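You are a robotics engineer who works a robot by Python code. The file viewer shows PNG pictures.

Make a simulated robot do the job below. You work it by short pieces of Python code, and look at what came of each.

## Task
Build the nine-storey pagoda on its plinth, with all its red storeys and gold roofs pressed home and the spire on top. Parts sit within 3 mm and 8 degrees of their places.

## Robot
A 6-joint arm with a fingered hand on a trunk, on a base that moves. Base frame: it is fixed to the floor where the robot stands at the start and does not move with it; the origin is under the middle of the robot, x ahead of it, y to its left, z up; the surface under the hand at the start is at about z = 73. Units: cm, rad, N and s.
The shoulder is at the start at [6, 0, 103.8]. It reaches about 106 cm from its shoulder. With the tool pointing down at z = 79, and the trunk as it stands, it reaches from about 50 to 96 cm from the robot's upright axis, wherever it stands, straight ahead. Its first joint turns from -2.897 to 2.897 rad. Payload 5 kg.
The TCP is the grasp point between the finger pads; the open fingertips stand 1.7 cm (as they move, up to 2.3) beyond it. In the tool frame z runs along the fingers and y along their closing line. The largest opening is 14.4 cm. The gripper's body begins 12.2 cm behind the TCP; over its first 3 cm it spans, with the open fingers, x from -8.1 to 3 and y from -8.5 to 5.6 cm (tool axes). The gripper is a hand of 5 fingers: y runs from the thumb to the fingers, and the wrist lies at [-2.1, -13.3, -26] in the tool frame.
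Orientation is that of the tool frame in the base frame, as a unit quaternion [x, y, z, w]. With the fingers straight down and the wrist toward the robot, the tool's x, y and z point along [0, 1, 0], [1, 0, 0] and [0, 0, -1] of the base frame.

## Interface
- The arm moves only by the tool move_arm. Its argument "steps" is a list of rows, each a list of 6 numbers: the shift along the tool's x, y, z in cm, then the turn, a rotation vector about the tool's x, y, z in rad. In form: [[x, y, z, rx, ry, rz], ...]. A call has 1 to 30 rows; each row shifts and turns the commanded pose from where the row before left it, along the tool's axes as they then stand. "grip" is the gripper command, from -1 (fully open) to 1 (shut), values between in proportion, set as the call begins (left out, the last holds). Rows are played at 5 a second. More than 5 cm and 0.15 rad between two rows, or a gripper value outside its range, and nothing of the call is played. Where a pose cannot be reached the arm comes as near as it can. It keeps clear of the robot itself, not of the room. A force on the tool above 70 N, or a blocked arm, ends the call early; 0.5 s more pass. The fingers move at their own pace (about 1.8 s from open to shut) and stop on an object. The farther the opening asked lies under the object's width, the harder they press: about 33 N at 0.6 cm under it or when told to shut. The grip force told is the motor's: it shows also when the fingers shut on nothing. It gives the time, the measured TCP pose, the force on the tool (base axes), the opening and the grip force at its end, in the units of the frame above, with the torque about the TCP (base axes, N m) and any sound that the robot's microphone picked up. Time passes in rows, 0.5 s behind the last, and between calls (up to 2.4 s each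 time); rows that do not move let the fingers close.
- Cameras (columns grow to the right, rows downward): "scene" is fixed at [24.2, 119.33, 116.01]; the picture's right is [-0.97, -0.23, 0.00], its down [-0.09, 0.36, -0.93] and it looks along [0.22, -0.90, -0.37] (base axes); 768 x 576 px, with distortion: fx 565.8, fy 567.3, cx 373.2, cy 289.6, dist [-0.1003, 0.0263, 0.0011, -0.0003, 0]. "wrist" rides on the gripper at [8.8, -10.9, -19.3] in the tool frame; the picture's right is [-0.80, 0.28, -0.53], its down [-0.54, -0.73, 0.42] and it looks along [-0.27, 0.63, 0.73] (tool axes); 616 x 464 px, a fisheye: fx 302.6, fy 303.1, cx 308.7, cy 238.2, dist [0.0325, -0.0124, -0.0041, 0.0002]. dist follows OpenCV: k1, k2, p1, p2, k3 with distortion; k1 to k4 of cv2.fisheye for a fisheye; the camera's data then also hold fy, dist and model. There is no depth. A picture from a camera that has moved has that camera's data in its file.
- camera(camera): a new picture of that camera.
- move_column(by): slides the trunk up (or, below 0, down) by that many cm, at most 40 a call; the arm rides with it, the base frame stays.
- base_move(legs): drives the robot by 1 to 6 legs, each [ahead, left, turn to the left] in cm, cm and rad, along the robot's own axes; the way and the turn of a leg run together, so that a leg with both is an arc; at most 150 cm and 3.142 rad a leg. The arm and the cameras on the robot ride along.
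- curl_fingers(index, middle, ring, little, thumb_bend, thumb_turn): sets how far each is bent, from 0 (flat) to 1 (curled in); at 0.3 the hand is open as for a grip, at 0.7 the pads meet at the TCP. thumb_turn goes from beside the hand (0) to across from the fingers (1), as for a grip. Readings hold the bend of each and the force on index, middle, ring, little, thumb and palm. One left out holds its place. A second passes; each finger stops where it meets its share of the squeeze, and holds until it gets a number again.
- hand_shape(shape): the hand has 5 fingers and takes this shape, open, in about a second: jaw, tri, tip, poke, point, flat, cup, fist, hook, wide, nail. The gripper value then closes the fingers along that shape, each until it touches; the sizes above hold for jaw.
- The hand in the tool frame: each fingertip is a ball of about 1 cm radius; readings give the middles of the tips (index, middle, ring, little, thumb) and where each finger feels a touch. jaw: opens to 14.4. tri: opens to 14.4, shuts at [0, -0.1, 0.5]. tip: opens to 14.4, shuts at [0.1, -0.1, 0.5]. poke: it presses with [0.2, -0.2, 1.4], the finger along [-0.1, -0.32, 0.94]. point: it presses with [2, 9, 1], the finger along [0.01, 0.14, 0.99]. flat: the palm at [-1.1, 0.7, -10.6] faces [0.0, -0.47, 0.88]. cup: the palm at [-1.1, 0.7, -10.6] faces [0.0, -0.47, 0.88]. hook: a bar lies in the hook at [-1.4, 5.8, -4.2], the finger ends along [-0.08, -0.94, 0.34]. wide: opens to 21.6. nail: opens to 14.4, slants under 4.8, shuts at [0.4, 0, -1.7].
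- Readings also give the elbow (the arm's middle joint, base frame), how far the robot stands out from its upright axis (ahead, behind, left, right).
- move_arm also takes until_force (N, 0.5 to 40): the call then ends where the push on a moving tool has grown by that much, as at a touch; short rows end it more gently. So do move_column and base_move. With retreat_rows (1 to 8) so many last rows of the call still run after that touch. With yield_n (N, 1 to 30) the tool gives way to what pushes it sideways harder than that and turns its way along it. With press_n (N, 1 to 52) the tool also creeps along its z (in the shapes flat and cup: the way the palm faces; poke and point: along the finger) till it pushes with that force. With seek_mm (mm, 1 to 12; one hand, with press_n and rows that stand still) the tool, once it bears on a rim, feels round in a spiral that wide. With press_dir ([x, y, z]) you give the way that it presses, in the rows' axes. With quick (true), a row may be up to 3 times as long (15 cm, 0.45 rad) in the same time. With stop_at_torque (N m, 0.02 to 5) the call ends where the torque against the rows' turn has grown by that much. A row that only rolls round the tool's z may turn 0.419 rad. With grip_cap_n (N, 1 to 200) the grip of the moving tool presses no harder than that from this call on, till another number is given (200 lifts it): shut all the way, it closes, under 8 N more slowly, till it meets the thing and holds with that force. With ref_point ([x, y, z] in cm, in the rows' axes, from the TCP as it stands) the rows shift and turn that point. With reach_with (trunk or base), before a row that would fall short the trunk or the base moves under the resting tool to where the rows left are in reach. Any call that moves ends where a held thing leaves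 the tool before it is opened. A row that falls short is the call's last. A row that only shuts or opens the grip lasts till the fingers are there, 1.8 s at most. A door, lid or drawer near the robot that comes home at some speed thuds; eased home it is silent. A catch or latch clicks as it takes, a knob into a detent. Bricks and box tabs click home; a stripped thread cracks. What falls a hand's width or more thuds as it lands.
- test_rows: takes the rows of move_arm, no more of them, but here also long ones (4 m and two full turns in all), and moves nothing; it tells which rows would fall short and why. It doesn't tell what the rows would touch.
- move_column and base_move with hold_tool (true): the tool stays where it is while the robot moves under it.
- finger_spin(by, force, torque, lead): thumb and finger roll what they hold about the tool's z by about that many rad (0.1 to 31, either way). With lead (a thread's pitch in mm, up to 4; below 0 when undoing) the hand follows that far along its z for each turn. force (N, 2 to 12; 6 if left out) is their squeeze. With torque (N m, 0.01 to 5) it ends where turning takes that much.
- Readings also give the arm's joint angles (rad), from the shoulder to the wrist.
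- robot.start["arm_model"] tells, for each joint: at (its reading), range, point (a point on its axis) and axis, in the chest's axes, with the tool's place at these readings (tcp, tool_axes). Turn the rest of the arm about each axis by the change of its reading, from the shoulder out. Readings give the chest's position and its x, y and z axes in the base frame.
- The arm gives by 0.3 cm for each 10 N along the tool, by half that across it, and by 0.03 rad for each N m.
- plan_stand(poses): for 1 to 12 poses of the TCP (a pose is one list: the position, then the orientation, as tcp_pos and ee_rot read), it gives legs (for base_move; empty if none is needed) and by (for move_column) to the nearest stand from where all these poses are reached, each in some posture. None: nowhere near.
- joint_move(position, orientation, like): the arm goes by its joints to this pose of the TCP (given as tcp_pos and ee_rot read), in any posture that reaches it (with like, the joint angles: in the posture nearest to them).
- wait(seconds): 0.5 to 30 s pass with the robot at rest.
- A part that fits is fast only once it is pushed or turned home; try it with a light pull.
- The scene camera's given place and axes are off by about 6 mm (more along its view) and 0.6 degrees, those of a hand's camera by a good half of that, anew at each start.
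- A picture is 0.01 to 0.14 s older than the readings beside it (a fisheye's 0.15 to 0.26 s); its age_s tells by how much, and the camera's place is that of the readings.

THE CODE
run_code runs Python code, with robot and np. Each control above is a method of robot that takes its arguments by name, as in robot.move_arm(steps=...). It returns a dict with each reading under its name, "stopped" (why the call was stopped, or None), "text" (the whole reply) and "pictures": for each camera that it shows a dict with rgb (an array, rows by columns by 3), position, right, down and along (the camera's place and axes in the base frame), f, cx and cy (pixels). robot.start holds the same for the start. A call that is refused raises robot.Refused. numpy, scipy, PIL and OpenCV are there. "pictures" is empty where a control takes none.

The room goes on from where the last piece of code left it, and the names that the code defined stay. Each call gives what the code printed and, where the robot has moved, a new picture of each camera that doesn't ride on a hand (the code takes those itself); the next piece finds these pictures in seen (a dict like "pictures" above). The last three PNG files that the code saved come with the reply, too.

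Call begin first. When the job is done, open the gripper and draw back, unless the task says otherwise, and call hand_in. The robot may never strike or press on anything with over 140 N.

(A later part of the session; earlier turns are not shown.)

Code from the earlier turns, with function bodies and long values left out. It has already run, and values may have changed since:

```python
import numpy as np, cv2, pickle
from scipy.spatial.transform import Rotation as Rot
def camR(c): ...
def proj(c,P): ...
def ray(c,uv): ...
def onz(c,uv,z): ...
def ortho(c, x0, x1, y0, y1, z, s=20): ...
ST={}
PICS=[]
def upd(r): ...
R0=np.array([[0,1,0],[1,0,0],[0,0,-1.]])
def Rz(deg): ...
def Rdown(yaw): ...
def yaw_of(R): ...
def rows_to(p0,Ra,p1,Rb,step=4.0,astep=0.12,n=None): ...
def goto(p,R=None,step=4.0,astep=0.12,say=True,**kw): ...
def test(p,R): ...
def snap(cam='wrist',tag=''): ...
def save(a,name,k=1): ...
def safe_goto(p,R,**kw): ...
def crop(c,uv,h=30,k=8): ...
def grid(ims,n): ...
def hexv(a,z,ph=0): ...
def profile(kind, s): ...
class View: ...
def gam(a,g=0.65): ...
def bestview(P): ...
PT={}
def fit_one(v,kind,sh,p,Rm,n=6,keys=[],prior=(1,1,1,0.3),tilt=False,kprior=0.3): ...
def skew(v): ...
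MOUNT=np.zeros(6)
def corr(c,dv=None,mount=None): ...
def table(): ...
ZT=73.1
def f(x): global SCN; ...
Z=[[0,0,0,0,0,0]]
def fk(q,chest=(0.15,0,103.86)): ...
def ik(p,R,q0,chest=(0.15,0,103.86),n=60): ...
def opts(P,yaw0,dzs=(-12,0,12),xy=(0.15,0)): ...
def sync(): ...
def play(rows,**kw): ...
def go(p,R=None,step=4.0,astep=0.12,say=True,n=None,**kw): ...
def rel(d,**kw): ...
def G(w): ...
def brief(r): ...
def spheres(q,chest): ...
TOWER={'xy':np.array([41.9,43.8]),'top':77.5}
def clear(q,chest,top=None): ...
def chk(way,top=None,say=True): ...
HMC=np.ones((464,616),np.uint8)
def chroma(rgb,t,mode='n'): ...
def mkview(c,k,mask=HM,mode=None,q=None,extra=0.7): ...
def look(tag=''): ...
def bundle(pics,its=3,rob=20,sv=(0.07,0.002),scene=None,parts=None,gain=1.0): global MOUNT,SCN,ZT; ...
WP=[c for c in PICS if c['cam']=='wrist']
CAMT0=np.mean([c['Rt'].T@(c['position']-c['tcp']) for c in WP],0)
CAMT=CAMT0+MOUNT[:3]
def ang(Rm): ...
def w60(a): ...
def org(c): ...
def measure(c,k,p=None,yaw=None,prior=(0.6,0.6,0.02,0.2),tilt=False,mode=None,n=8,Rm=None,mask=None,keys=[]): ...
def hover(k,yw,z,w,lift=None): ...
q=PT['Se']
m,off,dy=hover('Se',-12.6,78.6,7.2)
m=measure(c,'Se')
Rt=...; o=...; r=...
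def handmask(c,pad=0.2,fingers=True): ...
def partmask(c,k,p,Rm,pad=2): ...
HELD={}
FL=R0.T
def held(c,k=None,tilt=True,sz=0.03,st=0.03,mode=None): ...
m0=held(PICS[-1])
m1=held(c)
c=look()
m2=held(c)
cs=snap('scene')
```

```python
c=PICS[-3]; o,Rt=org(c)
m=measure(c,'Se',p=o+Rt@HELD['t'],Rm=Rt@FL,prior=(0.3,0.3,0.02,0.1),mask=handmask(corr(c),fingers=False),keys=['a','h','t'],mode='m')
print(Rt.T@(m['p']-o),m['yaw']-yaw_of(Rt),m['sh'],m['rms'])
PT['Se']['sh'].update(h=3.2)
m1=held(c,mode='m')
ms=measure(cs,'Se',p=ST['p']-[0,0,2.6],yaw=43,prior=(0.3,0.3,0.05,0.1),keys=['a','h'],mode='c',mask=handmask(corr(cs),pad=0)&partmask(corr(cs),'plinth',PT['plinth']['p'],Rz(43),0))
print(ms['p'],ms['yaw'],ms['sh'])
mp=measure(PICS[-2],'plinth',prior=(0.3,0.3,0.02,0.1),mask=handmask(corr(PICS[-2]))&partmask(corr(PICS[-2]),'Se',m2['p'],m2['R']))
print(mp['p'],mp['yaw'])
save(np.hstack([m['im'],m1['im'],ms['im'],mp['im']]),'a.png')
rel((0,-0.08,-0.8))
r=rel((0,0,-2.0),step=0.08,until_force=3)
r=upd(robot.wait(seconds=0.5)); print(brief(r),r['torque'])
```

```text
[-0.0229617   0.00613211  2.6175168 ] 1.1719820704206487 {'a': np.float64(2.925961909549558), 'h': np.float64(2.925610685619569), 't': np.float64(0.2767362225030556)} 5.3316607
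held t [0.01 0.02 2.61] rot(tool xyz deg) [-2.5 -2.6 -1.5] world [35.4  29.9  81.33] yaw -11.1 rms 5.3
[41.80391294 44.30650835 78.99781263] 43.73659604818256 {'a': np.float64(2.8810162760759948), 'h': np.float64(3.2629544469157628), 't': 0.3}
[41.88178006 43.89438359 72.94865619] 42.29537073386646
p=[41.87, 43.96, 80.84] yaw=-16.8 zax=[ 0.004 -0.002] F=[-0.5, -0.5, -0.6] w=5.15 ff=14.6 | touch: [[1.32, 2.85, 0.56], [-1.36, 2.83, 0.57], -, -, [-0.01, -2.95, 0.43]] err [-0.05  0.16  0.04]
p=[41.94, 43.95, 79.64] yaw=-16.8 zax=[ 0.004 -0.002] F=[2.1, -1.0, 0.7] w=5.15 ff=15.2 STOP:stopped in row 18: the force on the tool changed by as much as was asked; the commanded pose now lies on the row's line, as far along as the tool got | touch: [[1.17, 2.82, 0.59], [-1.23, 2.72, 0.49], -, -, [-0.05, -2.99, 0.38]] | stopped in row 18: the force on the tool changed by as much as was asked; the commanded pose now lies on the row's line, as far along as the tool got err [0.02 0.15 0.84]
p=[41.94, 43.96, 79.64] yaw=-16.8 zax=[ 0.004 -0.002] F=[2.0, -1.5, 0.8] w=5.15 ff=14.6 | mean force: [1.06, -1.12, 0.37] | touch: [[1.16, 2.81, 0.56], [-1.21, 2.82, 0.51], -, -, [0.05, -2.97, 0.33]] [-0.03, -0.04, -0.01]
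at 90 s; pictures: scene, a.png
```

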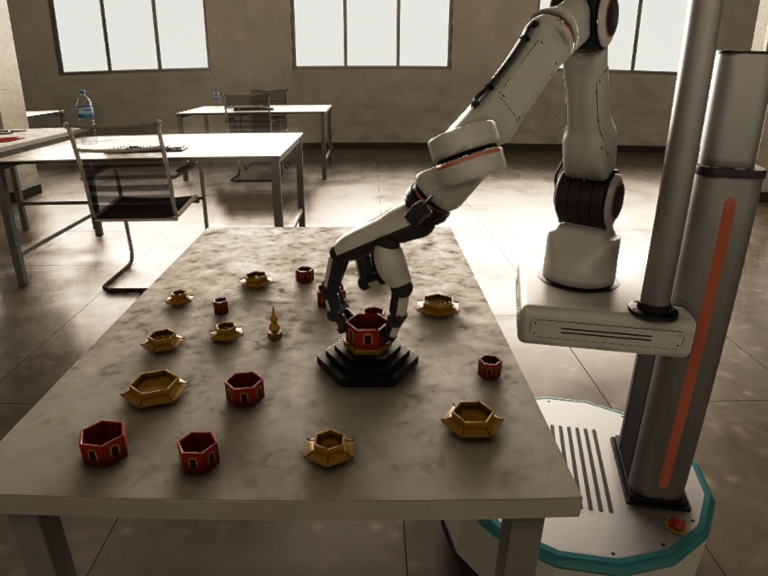

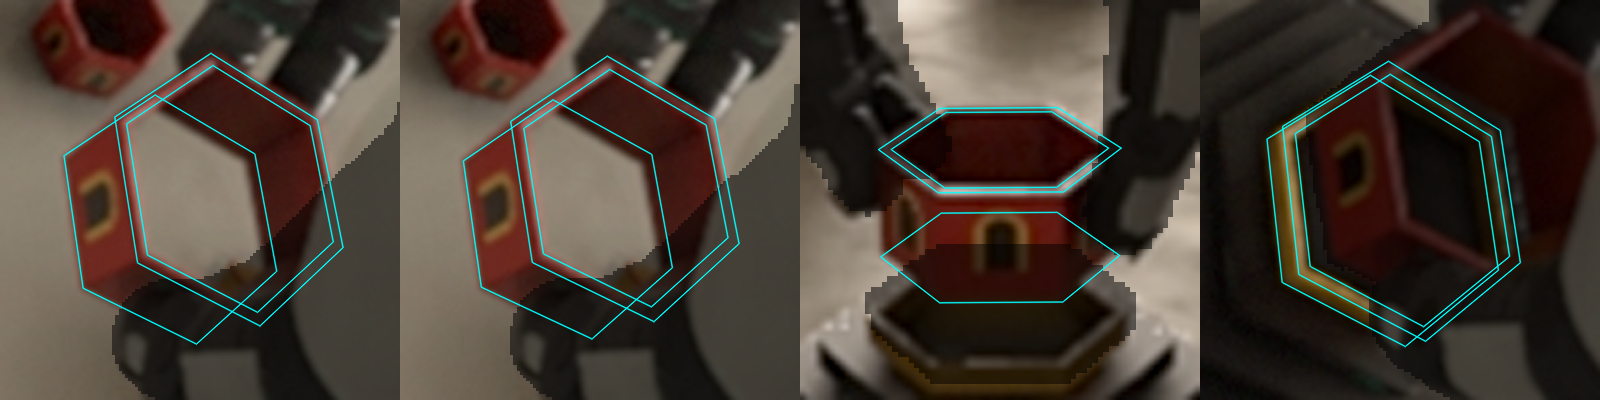

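```python
rel((0.03,-0.03,0))
for f in (4,8,14):
    r=play(Z*8,press_n=f); print(f,brief(r),r['fingertips'][0],r['fingertips'][4])
c=look(); cs=snap('scene')
def both(c,cs,P,name='b.png'): save(gam(np.hstack([crop(c,proj(corr(c),P)[0],70,5),crop(cs,proj(corr(cs),P)[0],50,7)])),name)
both(c,cs,ST['p']-[0,0,2])
```

```text
p=[41.93, 43.96, 79.64] yaw=-16.8 zax=[ 0.004 -0.002] F=[0.7, -1.4, 1.3] w=5.15 ff=14.4 | touch: [[1.21, 2.78, 0.56], [-1.41, 2.77, 0.58], -, -, [-0.07, -2.97, 0.44]] err [-0.04  0.04  0.  ]
4 p=[41.9, 43.89, 79.13] yaw=-17.0 zax=[0.004 0.001] F=[2.0, -2.9, 3.0] w=5.14 ff=14.6 | mean force: [2.1, -1.26, 1.88] | touch: [[1.18, 2.8, 0.66], [-1.26, 2.81, 0.63], -, -, [0.05, -3.08, 0.41]] [1.14, 3.61, 0.58] [0.01, -3.85, 0.42]
8 p=[42.04, 43.88, 78.66] yaw=-16.8 zax=[0.004 0.001] F=[0.8, -0.7, 7.0] w=5.14 ff=14.7 | mean force: [2.21, -1.46, 4.39] | touch: [[1.14, 2.78, 0.58], [-1.29, 2.83, 0.51], -, -, [0.05, -3.05, 0.35]] | heard: snap [1.26, 3.52, 0.61] [0.01, -3.85, 0.42]
14 p=[42.06, 43.88, 78.61] yaw=-17.1 zax=[ 0.006 -0.001] F=[0.1, -4.7, 13.9] w=5.14 ff=14.6 | mean force: [0.48, -2.77, 13.05] | touch: [[1.21, 2.76, 0.64], [-1.3, 2.86, 0.47], -, -, [0.03, -2.96, 0.41]] [1.26, 3.52, 0.61] [-0.06, -3.83, 0.3]
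at 97 s; pictures: scene, b.png
```

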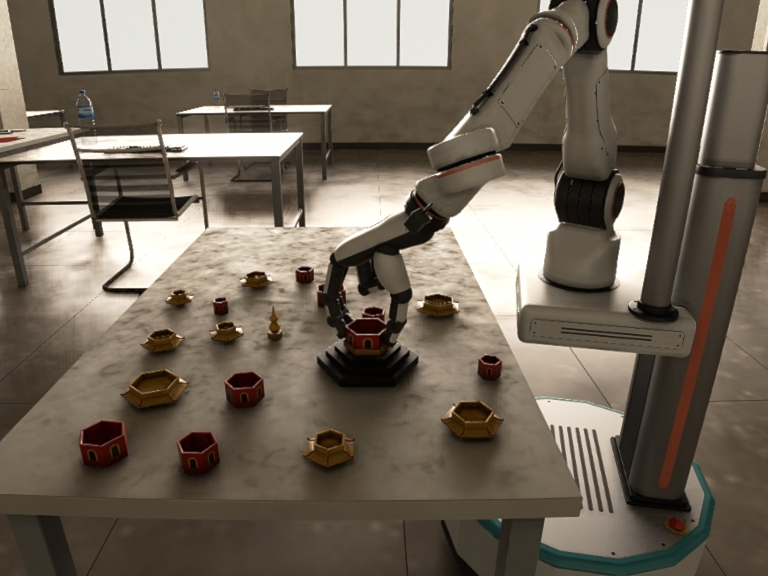

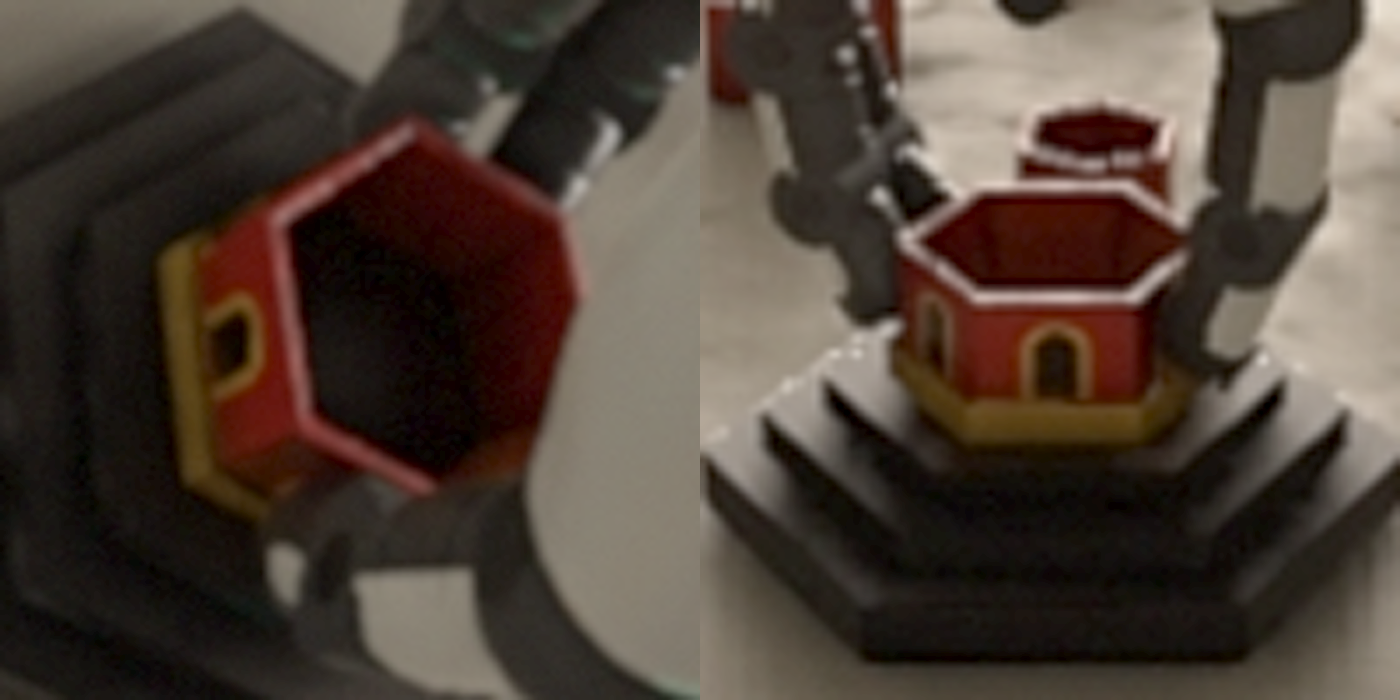

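```python
r=rel((0,0,0.25))
r=play(Z*3,grip=G(7.6)); print(brief(r))
rel((0,0,7),step=1.5); sync()
go((46,40,86),Rdown(-17)); c=look('tw'); cs=snap('scene')
m=measure(c,'Se',p=(41.92,43.88,76.1),yaw=43,prior=(0.3,0.3,0.3,0.1),mode='c'); print(m['p'],m['yaw'],m['rms'])
ms=measure(cs,'Se',p=(41.92,43.88,76.1),yaw=43,prior=(0.3,0.03,0.3,0.1),mode='c'); print(ms['p'],ms['yaw'],ms['rms'])
save(np.hstack([m['im'],ms['im']]),'a.png'); both(c,cs,(41.9,43.9,78))
q=PT['Rg']; chk([((*q['p'][:2],84),Rdown(4.4)),((*q['p'][:2],75.3),Rdown(4.4))])
```

```text
p=[42.04, 43.87, 78.64] yaw=-17.0 zax=[ 0.006 -0.001] F=[1.6, -4.2, 8.7] w=5.1 ff=15.1 | touch: [[1.26, 2.78, 0.67], [-1.29, 2.79, 0.47], -, -, [-0.05, -2.98, 0.38]] err [-0.02 -0.01 -0.22]
p=[42.09, 43.85, 78.67] yaw=-17.0 zax=[ 0.006 -0.001] F=[1.0, -0.4, 0.2] w=7.54 ff=0.0 | mean force: [-0.09, -0.36, 0.3]
p=[41.86, 43.88, 85.27] yaw=-17.1 zax=[ 0.005 -0.004] F=[0.4, -0.5, 0.0] w=7.54 ff=0.0 err [-0.2   0.   -0.59]
p=[45.95, 39.98, 85.94] yaw=-16.8 zax=[-0.008  0.007] F=[0.1, -0.6, -0.4] w=7.55 ff=0.1 err [-0.05 -0.02 -0.06]
[41.88991786 43.95235276 76.48478679] 43.097298821720564 4.5376515
[41.97609122 43.89074434 76.10977382] 43.02999937897348 7.3878684
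clear,manip,err [(6.5, 0.8, 0.47), (19.4, 0.6, 0.01)] q [-0.84  1.15  0.    0.55 -0.84  1.18  0.62]
at 103 s; pictures: scene, a.png, b.png
```

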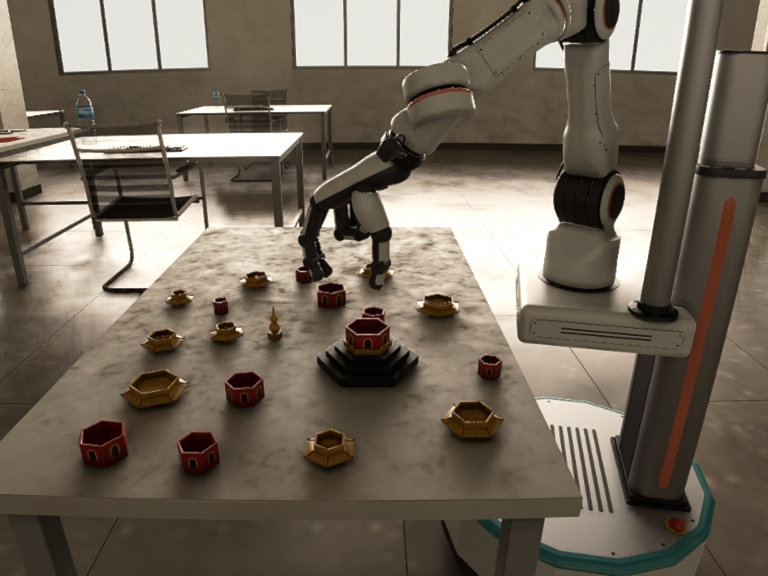

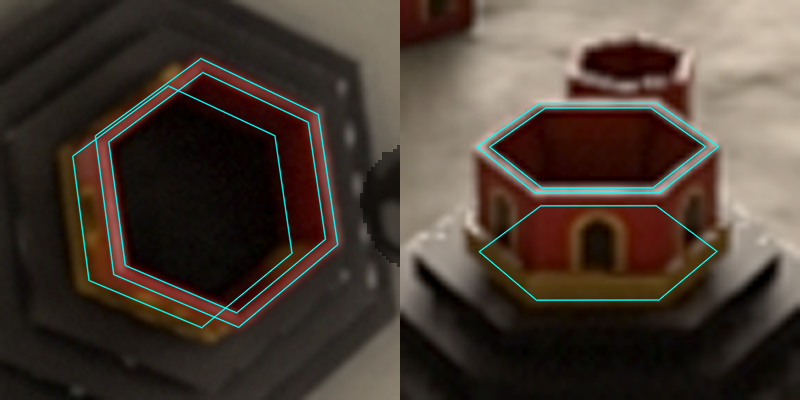

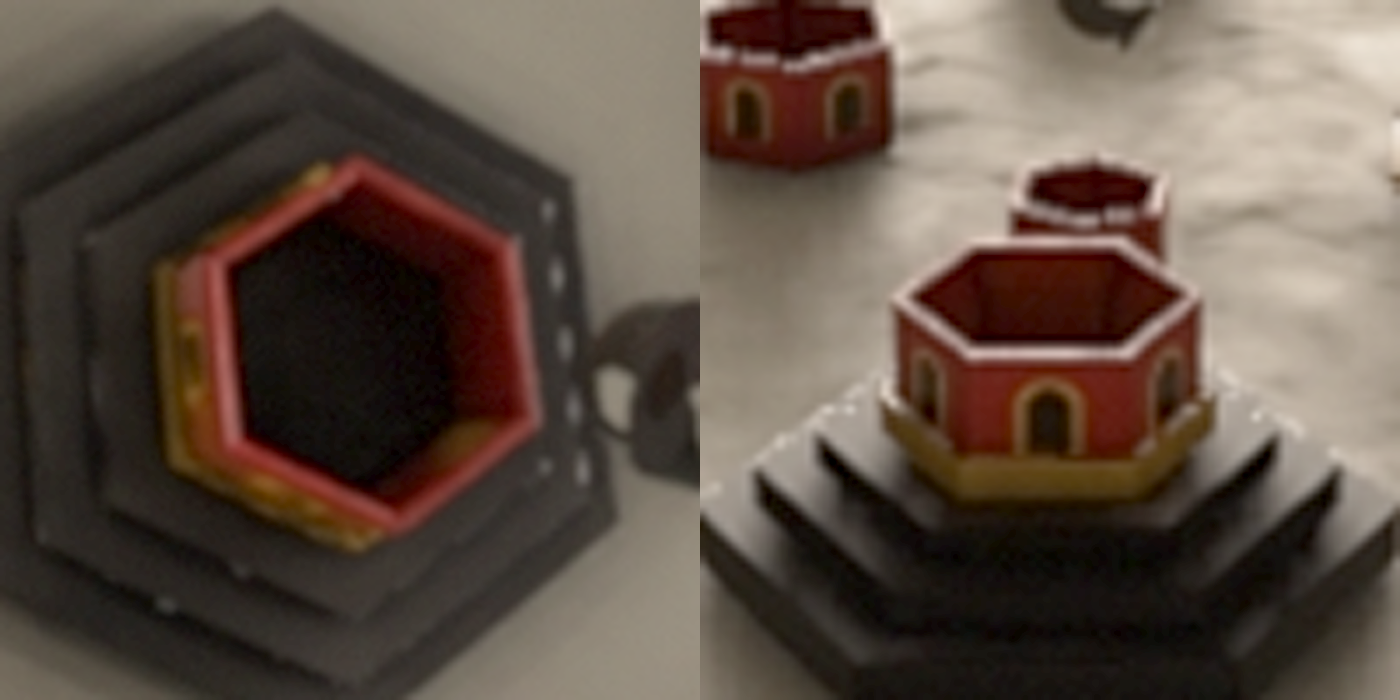

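```python
TOWER['top']=79.3
PT['spire']=dict(kind='T',p=np.array([59.0,39.1,ZT]),yaw=0,sh=dict(a=1.05,h=1.2))
ORDER=['Se','Rg','Sb','Rd','Sh','Ra','Sg','Rh','Si','Rb','Sc','Re','Sa','Ri','Sf','Rf','Sd','Rc','spire']
def feas(k,xy,dz,top):
    P=PT[k]['p']; az=np.degrees(np.arctan2(P[1]-xy[1],P[0]-6-xy[0])); out=[]; ch=(xy[0],xy[1],103.86+dz)
    for yw in [PT[k]['yaw']%60+60*j for j in range(-2,3)]:
        if abs(yw-az)>100: continue
        rl=np.radians(yw-az); q=[-np.radians(az),0.4,0,1.7,-1.0 if rl<0 else 0.5,0.9,-1.6*rl if abs(rl)<1.3 else -2*np.sign(rl)]
        ok=True;cl=99;mm=99
        for z in (84,75.3):
            q,e,m=ik([P[0],P[1],z],Rdown(yw),q,ch,n=40)
            if e>0.1 or q[5]<0.1: ok=False;break
            cl=min(cl,clear(q,ch,top)); mm=min(mm,m)
        if ok: out.append('%d(c%.0f m%.0f)'%(yw,cl,mm))
    return ' '.join(out)
for i,k in enumerate(ORDER):
    if i==0: continue
    top=77.5+1.9*i
    print(k,'|',' | '.join(feas(k,xy,-12,top) for xy in [(0,0),(-2.5,10),(-4.2,17)]))
```

```text
Rg |  | 4(c18 m6) 64(c17 m5) | 4(c18 m7) 64(c17 m6)
Sb | -39(c12 m11) 20(c16 m2) 80(c14 m11) | -39(c12 m10) 20(c16 m3) 80(c14 m12) | -39(c12 m8) 20(c16 m4) 80(c14 m12)
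Rd | -53(c11 m14) 126(c11 m13) | -53(c11 m12) | 66(c12 m11)
Sh |  |  | 34(c15 m4)
Ra | -56(c18 m11) 3(c23 m2) 63(c28 m11) | -56(c18 m9) 3(c23 m3) 63(c28 m13) | -56(c18 m8) 3(c23 m4) 63(c28 m12)
Sg | -8(c5 m7) 51(c4 m7) 111(c5 m4) | -8(c5 m9) 51(c4 m6) 111(c5 m7) | -8(c5 m9) 51(c4 m6) 111(c5 m8)
Rh | -17(c8 m10) 42(c8 m6) 102(c4 m7) 162(c3 m9) | -17(c8 m12) 42(c8 m5) 102(c4 m8) 162(c3 m11) | -17(c8 m12) 42(c8 m3) 102(c4 m9)
Si | 41(c5 m3) | 41(c8 m8) | -18(c14 m6) 41(c9 m7) 101(c7 m5)
Rb | -27(c20 m8) 32(c22 m6) 92(c31 m7) | -87(c16 m6) -27(c19 m7) 32(c22 m7) 92(c27 m5) | -87(c15 m6) -27(c18 m7) 32(c22 m8)
Sc | -54(c-4 m12) 5(c3 m6) 65(c2 m6) 125(c1 m12) | -54(c-4 m13) 5(c3 m4) 65(c2 m8) 125(c1 m12) | -54(c-4 m12) 5(c3 m3) 65(c2 m10)
Re | 4(c6 m5) 64(c13 m2) | 4(c5 m7) 64(c11 m4) | 4(c5 m7) 64(c9 m4)
Sa | -63(c14 m11) -3(c15 m4) 56(c29 m9) | -63(c14 m11) -3(c15 m3) 56(c29 m10) | -63(c13 m10) -3(c15 m3) 56(c29 m10)
Ri | 11(c8 m8) 71(c-3 m7) 131(c-4 m3) | 11(c10 m9) 71(c-2 m6) 131(c-2 m8) | -48(c9 m8) 11(c10 m8) 71(c-2 m6) 131(c-1 m9)
Sf | -30(c7 m12) 29(c5 m7) 89(c6 m5) 149(c-3 m13) | -30(c7 m13) 89(c6 m7) 149(c-3 m13) | -30(c7 m13) 149(c-3 m13)
Rf | -26(c-2 m8) 33(c2 m6) 93(c15 m7) | -26(c-4 m9) 33(c2 m6) 93(c12 m7) | -26(c-4 m9) 33(c2 m6) 93(c10 m7)
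Sd | -35(c6 m8) 24(c10 m6) 84(c22 m6) | -35(c4 m9) 24(c10 m6) 84(c18 m6) | -35(c2 m9) 24(c10 m6) 84(c15 m5)
Rc | -38(c11 m1) 21(c19 m7) | -38(c7 m4) 21(c15 m7) | -38(c4 m5) 21(c12 m6)
spire | -60(c-6 m7) 0(c-4 m8) 60(c2 m6) 120(c7 m8) | -60(c-6 m9) 0(c-4 m6) 60(c2 m8) 120(c7 m8) | -60(c-6 m10) 0(c-4 m5) 60(c2 m8) 120(c7 m8)
at 103 s; pictures: none, as the robot has not moved
```

```python
go((55,35,90),Rdown(-5))
r=upd(robot.base_move(legs=[[-4.2,15.5,0]])); print(r['text']); sync()
for k,yw in (('Rg',4.4),('Sh',34.6),('Rd',-53.4),('Rd',66.6)):
    q=PT[k]; print(k); chk([((*q['p'][:2],83),Rdown(yw)),((*q['p'][:2],75.3),Rdown(yw))])
```

```text
p=[54.92, 34.88, 90.01] yaw=-4.8 zax=[-0.005  0.006] F=[0.1, 0.0, 0.4] w=7.55 ff=0.1 err [-0.08 -0.12  0.01]
clock: 105.9
tcp_pos: [50.97, 50.47, 89.87]
ee_rot: [0.736, 0.677, -0.001, -0.003]
force: [-0.7, -0.2, 0.3]
torque: [0.0, -0.06, 0.0]
width: 7.55
finger_force: 0.1
shape: tri
bend: [0.49, 0.49, 0.95, 0.96, 0.49, 1.0]
finger forces: [0.0, 0.0, 0.1, 0.0, 0.1, 0.1]
fingertips: [[1.38, 4.8, 0.55], [-1.14, 4.85, 0.62], [-3.5, -0.95, -7.88], [-5.14, -1.21, -8.84], [0.01, -5.0, 0.49]]
joint angles: [-0.757, 0.145, 0.0, 1.77, -0.892, 1.011, 0.899]
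elbow: [8.33, 21.83, 126.23]
trunk travel left (down, up): [-32.8, 26.2]
robot x, y, heading: [-3.93, 15.8, 0.0]
stands out: [64.4, 31.9, 46.4, 31.9]
chest position: [-4.1, 15.69, 91.89]
chest axes: [[1.0, 0.0, -0.0007], [0.0, 1.0, -0.0014], [0.0007, 0.0014, 1.0]]
Rg
clear,manip,err [(9.6, 7.3, 0.0), (18.1, 7.4, 0.0)] q [-0.64  0.81  0.    1.15 -0.74  0.79  0.69]
Sh
clear,manip,err [(9.8, 3.5, 0.0), (19.9, 4.1, 0.0)] q [-0.71  1.06  0.    0.72 -0.31  0.84 -0.07]
Rd
clear,manip,err [(5.9, 10.6, 0.0), (12.8, 11.1, 2.87)] q [-0.59 -0.27  0.    2.57 -1.13  1.12  1.76]
Rd
clear,manip,err [(5.5, 5.6, 0.01), (11.7, 10.6, 0.0)] q [ 0.27 -0.18  0.    2.53  0.58  1.05 -2.31]
at 106 s; pictures: scene
```

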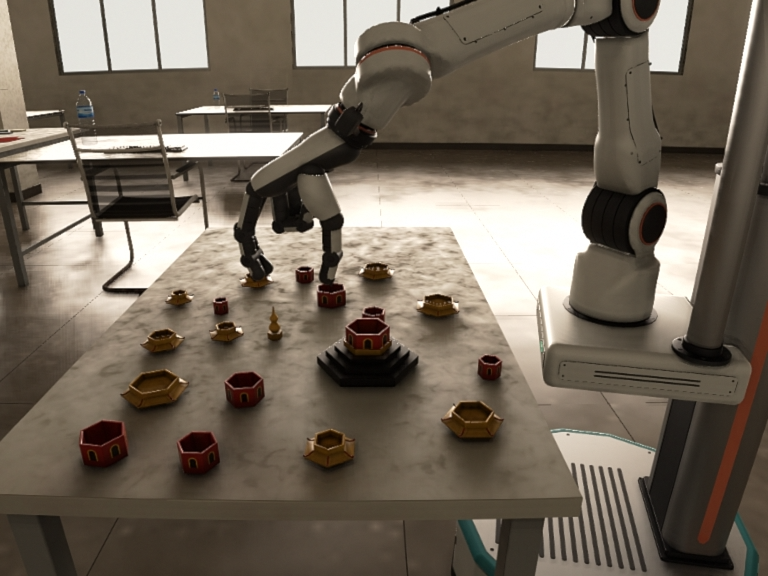

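```python
q=PT['Rg']; go((*q['p'][:2],85),Rdown(4.4))
q['sh'].update(h=2.1,a=2.9)
m,off,dy=hover('Rg',4.4,78,7.6)
c=PICS[-1]; m2=measure(c,'Rg',keys=['a','h','ae','ze','t'],mode='m'); print(m2['p'],m2['sh'])
cs=snap('scene'); both(c,cs,q['p']+[0,0,2]); save(np.hstack([m['im'],m2['im']]),'a.png')
```

```text
p=[69.04, 59.45, 85.19] yaw=4.1 zax=[-0.001 -0.001] F=[-0.1, 0.1, 0.5] w=7.58 ff=0.1 err [-0.2   0.11  0.19]
p=[69.22, 59.37, 78.05] yaw=4.1 zax=[0. 0.] F=[0.4, -0.5, 0.5] w=7.58 ff=0.0 err [-0.02  0.03  0.05]
Rg fit [69.27 59.26 72.94] yaw 3.5 rms 3.7 vis 0.81 stored [69.24 59.34 72.95] tool org [69.17 59.44 78.14] off [ 0.1  -0.19] dyaw -0.6
[69.0633556  59.3896319  72.94591889] {'ae': np.float64(4.027448242429288), 'a': np.float64(2.839250298498147), 'h': np.float64(2.2639161951986555), 't': np.float64(0.3443357852727157), 'ze': np.float64(1.075976713578851), 'zc': 1.3, 'zf': 1.3, 'cv': 0.08}
at 109 s; pictures: scene, b.png, a.png
```

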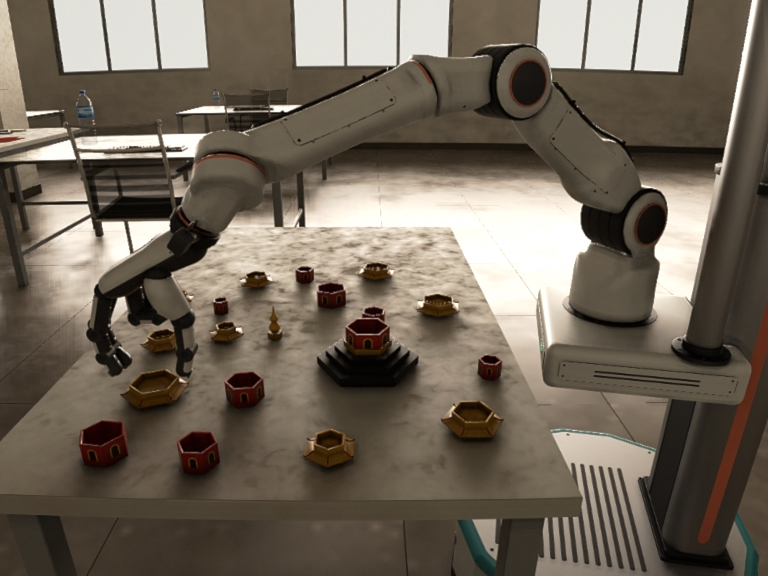

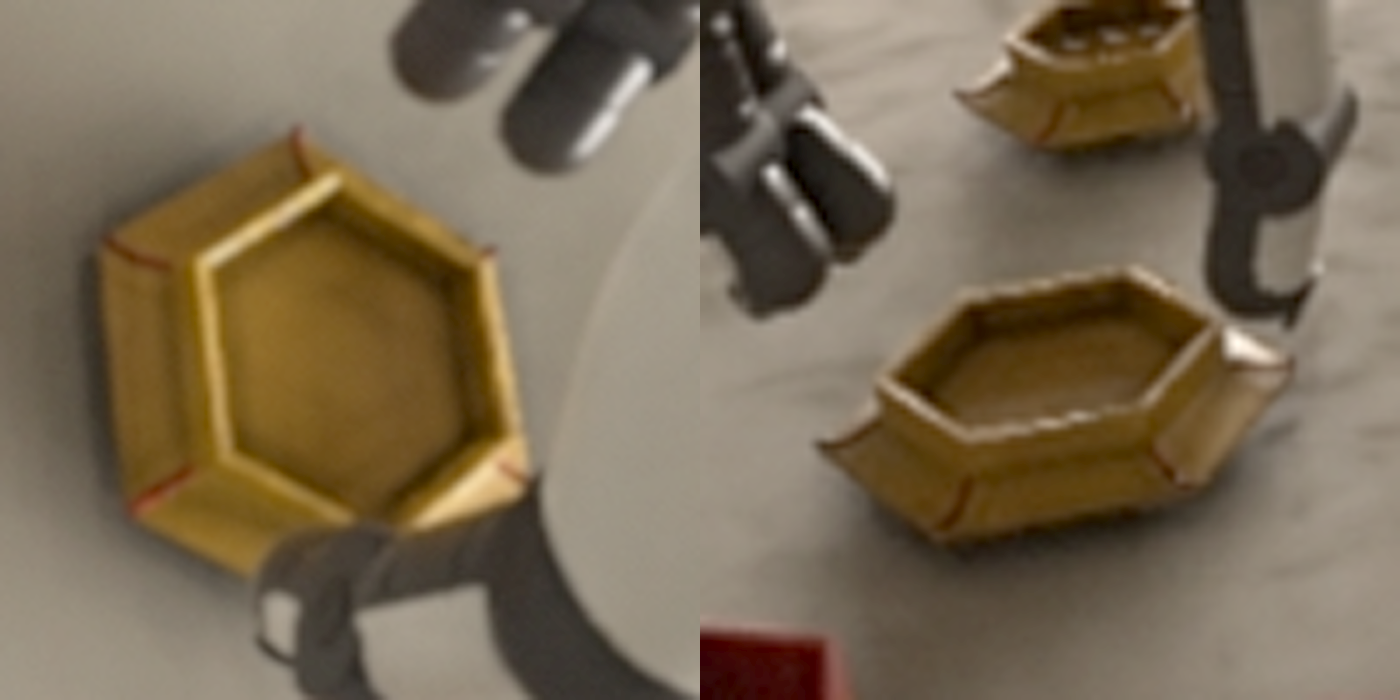

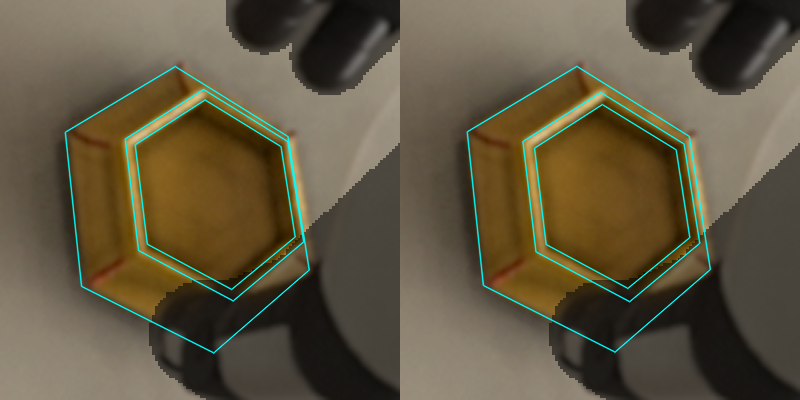

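```python
rel((off[0]*0.8,off[1]*0.7,0),grip=G(7.3))
r=rel((0,0,75.45-78.1),step=0.3,until_force=3)
if not r['stopped']:
    r=play(Z*6,grip=1,grip_cap_n=12); print(brief(r)); print(r['fingertips'],r['finger forces'])
c=look(); cs=snap('scene'); both(c,cs,q['p']+[0,0,2])
o,Rt=org(c); print(o)
HELD.update(k='Rg',t=np.array([0,0,(o[2]+ST['p'][2])/2-ZT]),R=FL.copy()); m=held(c); save(m['im'],'a.png')
```

```text
p=[69.31, 59.29, 78.02] yaw=4.1 zax=[-0.001  0.001] F=[0.4, 0.0, -0.3] w=7.26 ff=0.1 err [-0.01  0.08  0.02]
p=[69.25, 59.36, 75.46] yaw=4.1 zax=[-0.001  0.001] F=[-0.5, -0.3, -1.0] w=7.24 ff=0.0 err [-0.07  0.15  0.11]
p=[69.12, 59.2, 75.55] yaw=4.1 zax=[0. 0.] F=[-0.5, -0.1, 2.9] w=5.27 ff=11.6 | mean force: [-0.02, 0.13, 1.37] | touch: [[1.16, 2.66, 0.62], [-1.09, 3.05, 1.41], -, -, [-0.25, -3.53, 0.79]]
[[1.19, 3.49, 0.58], [-1.33, 3.5, 0.44], [-3.56, -0.73, -9.13], [-5.21, -0.92, -9.9], [-0.03, -4.14, 0.42]] [5.5, 6.5, 0.0, 0.0, 11.2, 0.0]
[69.30057846 59.19436172 75.55624938]
held t [ 0.04 -0.24  2.61] rot(tool xyz deg) [ 2.2 -2.3  1.5] world [69.06 59.22 72.95] yaw 2.6 rms 3.8
at 114 s; pictures: scene, b.png, a.png
```

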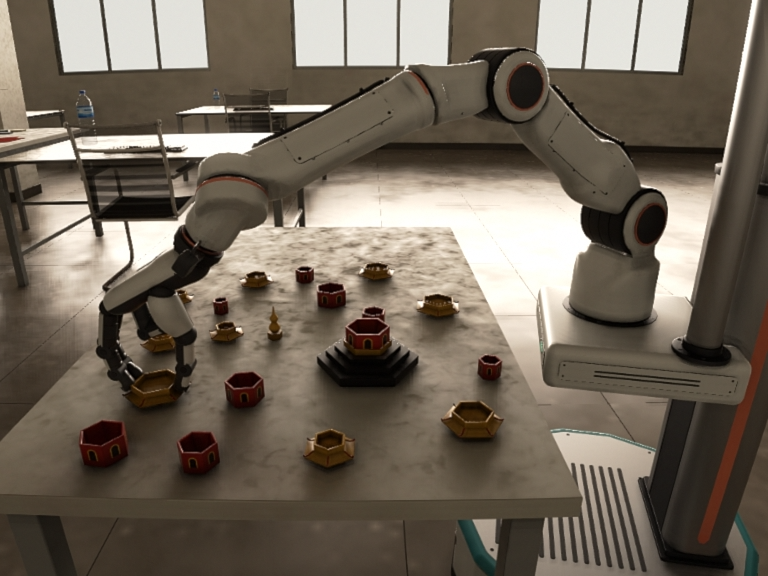

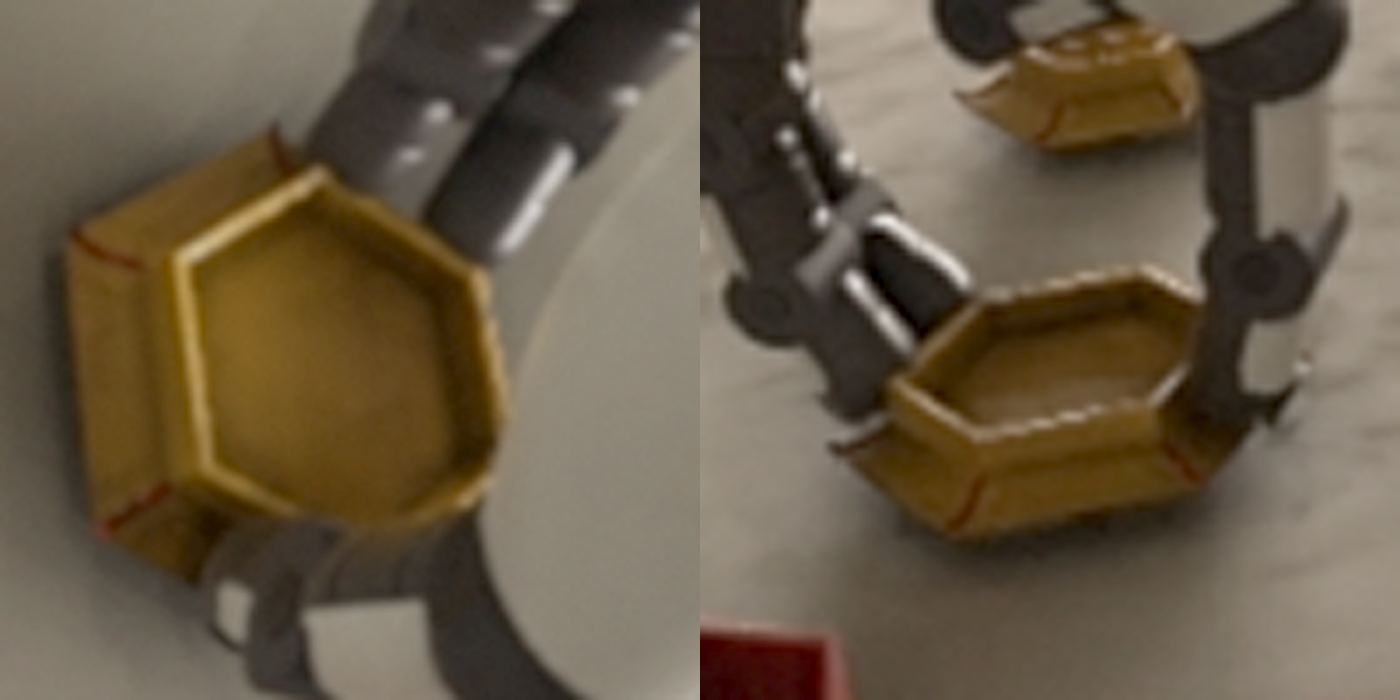

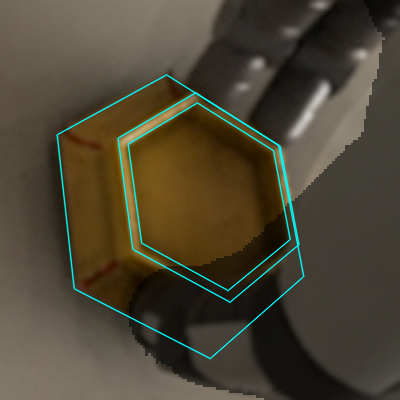

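```python
rel((0,0,1.5),step=0.5); rel((0,0,7)); c=look(); m=held(c)
print(ST['r']['fingertips'])
chk([((55,62,95),Rdown(0)),((45,68,118),Rdown(0))])
go((55,62,95),Rdown(0)); go((45,68,118),Rdown(0)); c=look(); cs=snap('scene'); both(c,cs,ST['p']-[0,0,1.5]); save(m['im'],'a.png')
```

```text
p=[69.2, 59.12, 76.88] yaw=4.1 zax=[-0.003 -0.   ] F=[-0.2, -0.4, -0.9] w=5.22 ff=11.7 | touch: [[1.12, 2.79, 0.57], [-0.99, 3.04, 1.04], -, -, [-0.12, -3.4, 0.85]] err [-0.12 -0.09  0.03]
p=[69.05, 59.02, 84.01] yaw=4.1 zax=[-0.001  0.001] F=[1.0, 0.6, -2.0] w=5.21 ff=12.2 | touch: [[1.24, 2.79, 0.57], [-0.98, 2.89, 0.95], -, -, [-0.19, -3.51, 0.78]] err [-0.27 -0.19  0.16]
held t [-0.06 -0.13  2.62] rot(tool xyz deg) [ 4.2 -0.4  0.9] world [69.21 58.91 81.61] yaw 3.3 rms 3.7
[[1.19, 3.49, 0.58], [-1.29, 3.63, 0.62], [-3.47, -0.64, -9.25], [-5.28, -0.88, -9.92], [-0.03, -4.14, 0.42]]
clear,manip,err [(18.5, 7.6, 0.0), (21.8, 0.0, 1.54)] q [-1.04  0.82  0.    0.03 -1.42  2.35 -0.11]
p=[54.98, 61.64, 95.3] yaw=-0.3 zax=[0.001 0.001] F=[-0.4, 0.7, -2.7] w=5.2 ff=12.1 | touch: [[1.11, 2.82, 0.61], [-1.16, 2.97, 0.95], -, -, [-0.17, -3.47, 0.72]] err [-0.02 -0.36  0.3 ]
p=[45.32, 67.41, 116.28] yaw=0.2 zax=[-0.     0.006] F=[0.6, 0.3, -0.8] w=5.2 ff=12.4 | touch: [[1.24, 2.65, 0.45], [-1.08, 2.88, 0.82], -, -, [-0.13, -3.16, 0.51]] | out of reach, approached as far as the arm can: row 7 (row 7: the arm is stretched; short by 2.1 cm and 0.0 rad) err [ 0.32 -0.59 -1.72]
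at 122 s; pictures: scene, b.png, a.png
```

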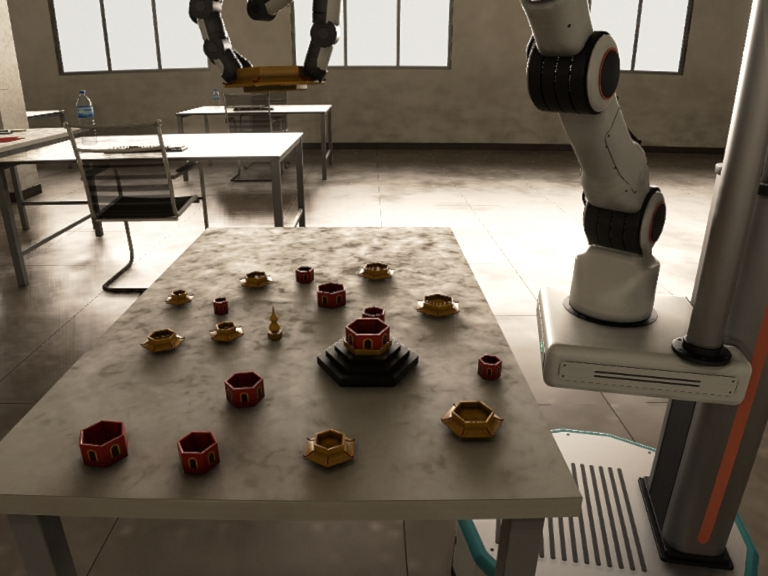

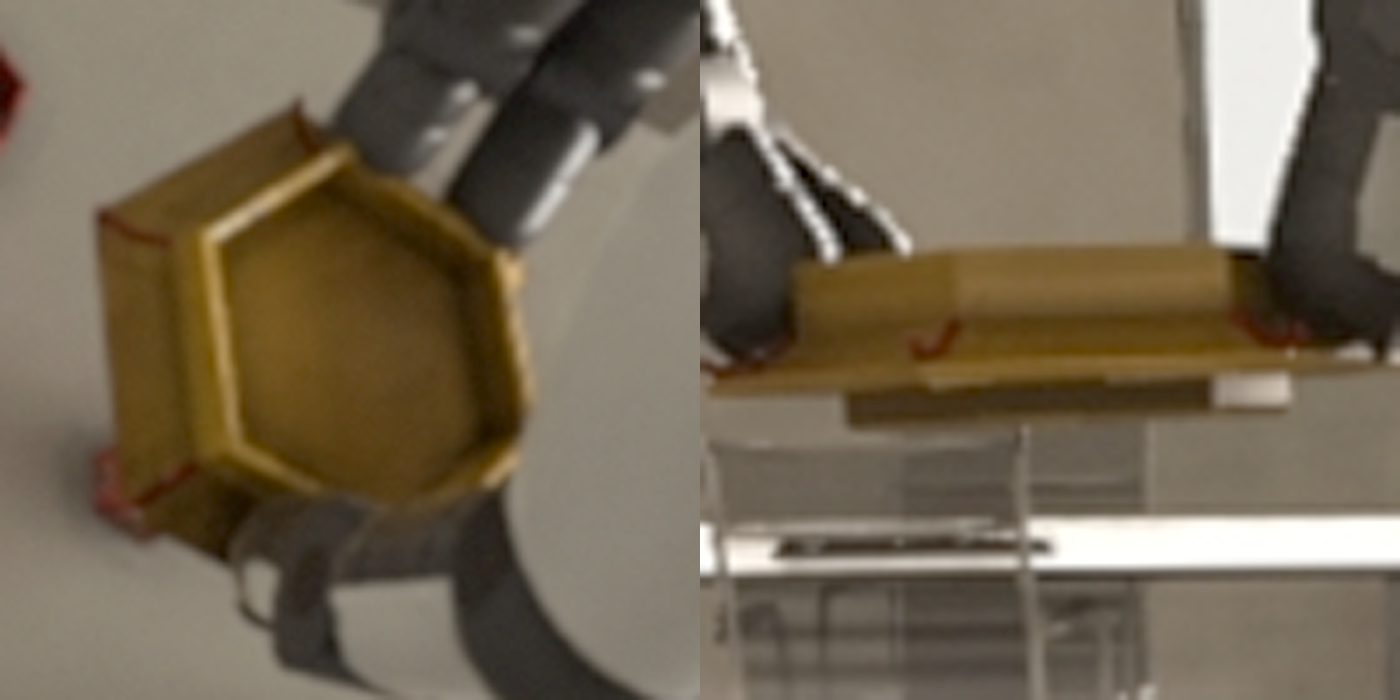

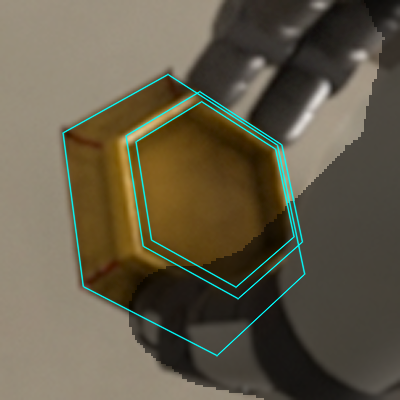

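```python
sync(); go((48,58,100),Rdown(-5)); go((50,52,88),Rdown(-17)); sync(); c=look()
ims=[]
for cc in (PICS[14],PICS[16],PICS[18],c):
    a=cv2.resize(gam(cc['rgb'])[250:400,240:380],None,fx=5,fy=5,interpolation=cv2.INTER_CUBIC)
    for u in range(240,380,20): cv2.line(a,((u-240)*5+2,0),((u-240)*5+2,750),(0,120,255),1); cv2.putText(a,str(u),((u-240)*5+4,12),0,0.45,(255,255,0))
    for v in range(260,400,20): cv2.line(a,(0,(v-250)*5+2),(700,(v-250)*5+2),(0,120,255),1); cv2.putText(a,str(v),(2,(v-250)*5),0,0.45,(255,255,0))
    ims.append(a); print(cc['r']['fingertips'][4])
save(grid(ims,2),'a.png')
```

```text
p=[47.96, 58.29, 100.0] yaw=-5.1 zax=[0.004 0.004] F=[0.6, -0.7, -0.5] w=5.2 ff=11.8 | touch: [[1.18, 2.77, 0.56], [-1.11, 2.96, 0.77], -, -, [-0.07, -3.28, 0.55]] err [-0.04  0.29  0.  ]
p=[50.34, 52.19, 88.1] yaw=-17.1 zax=[0.006 0.005] F=[0.2, -0.2, -1.2] w=5.2 ff=12.4 | touch: [[1.12, 2.8, 0.64], [-1.02, 2.9, 0.87], -, -, [-0.1, -3.31, 0.52]] err [0.34 0.19 0.1 ]
[-0.03, -5.8, 0.43]
[-0.02, -3.99, 0.38]
[0.04, -2.34, 0.42]
[-0.07, -4.11, 0.41]
at 126 s; pictures: scene, a.png
```

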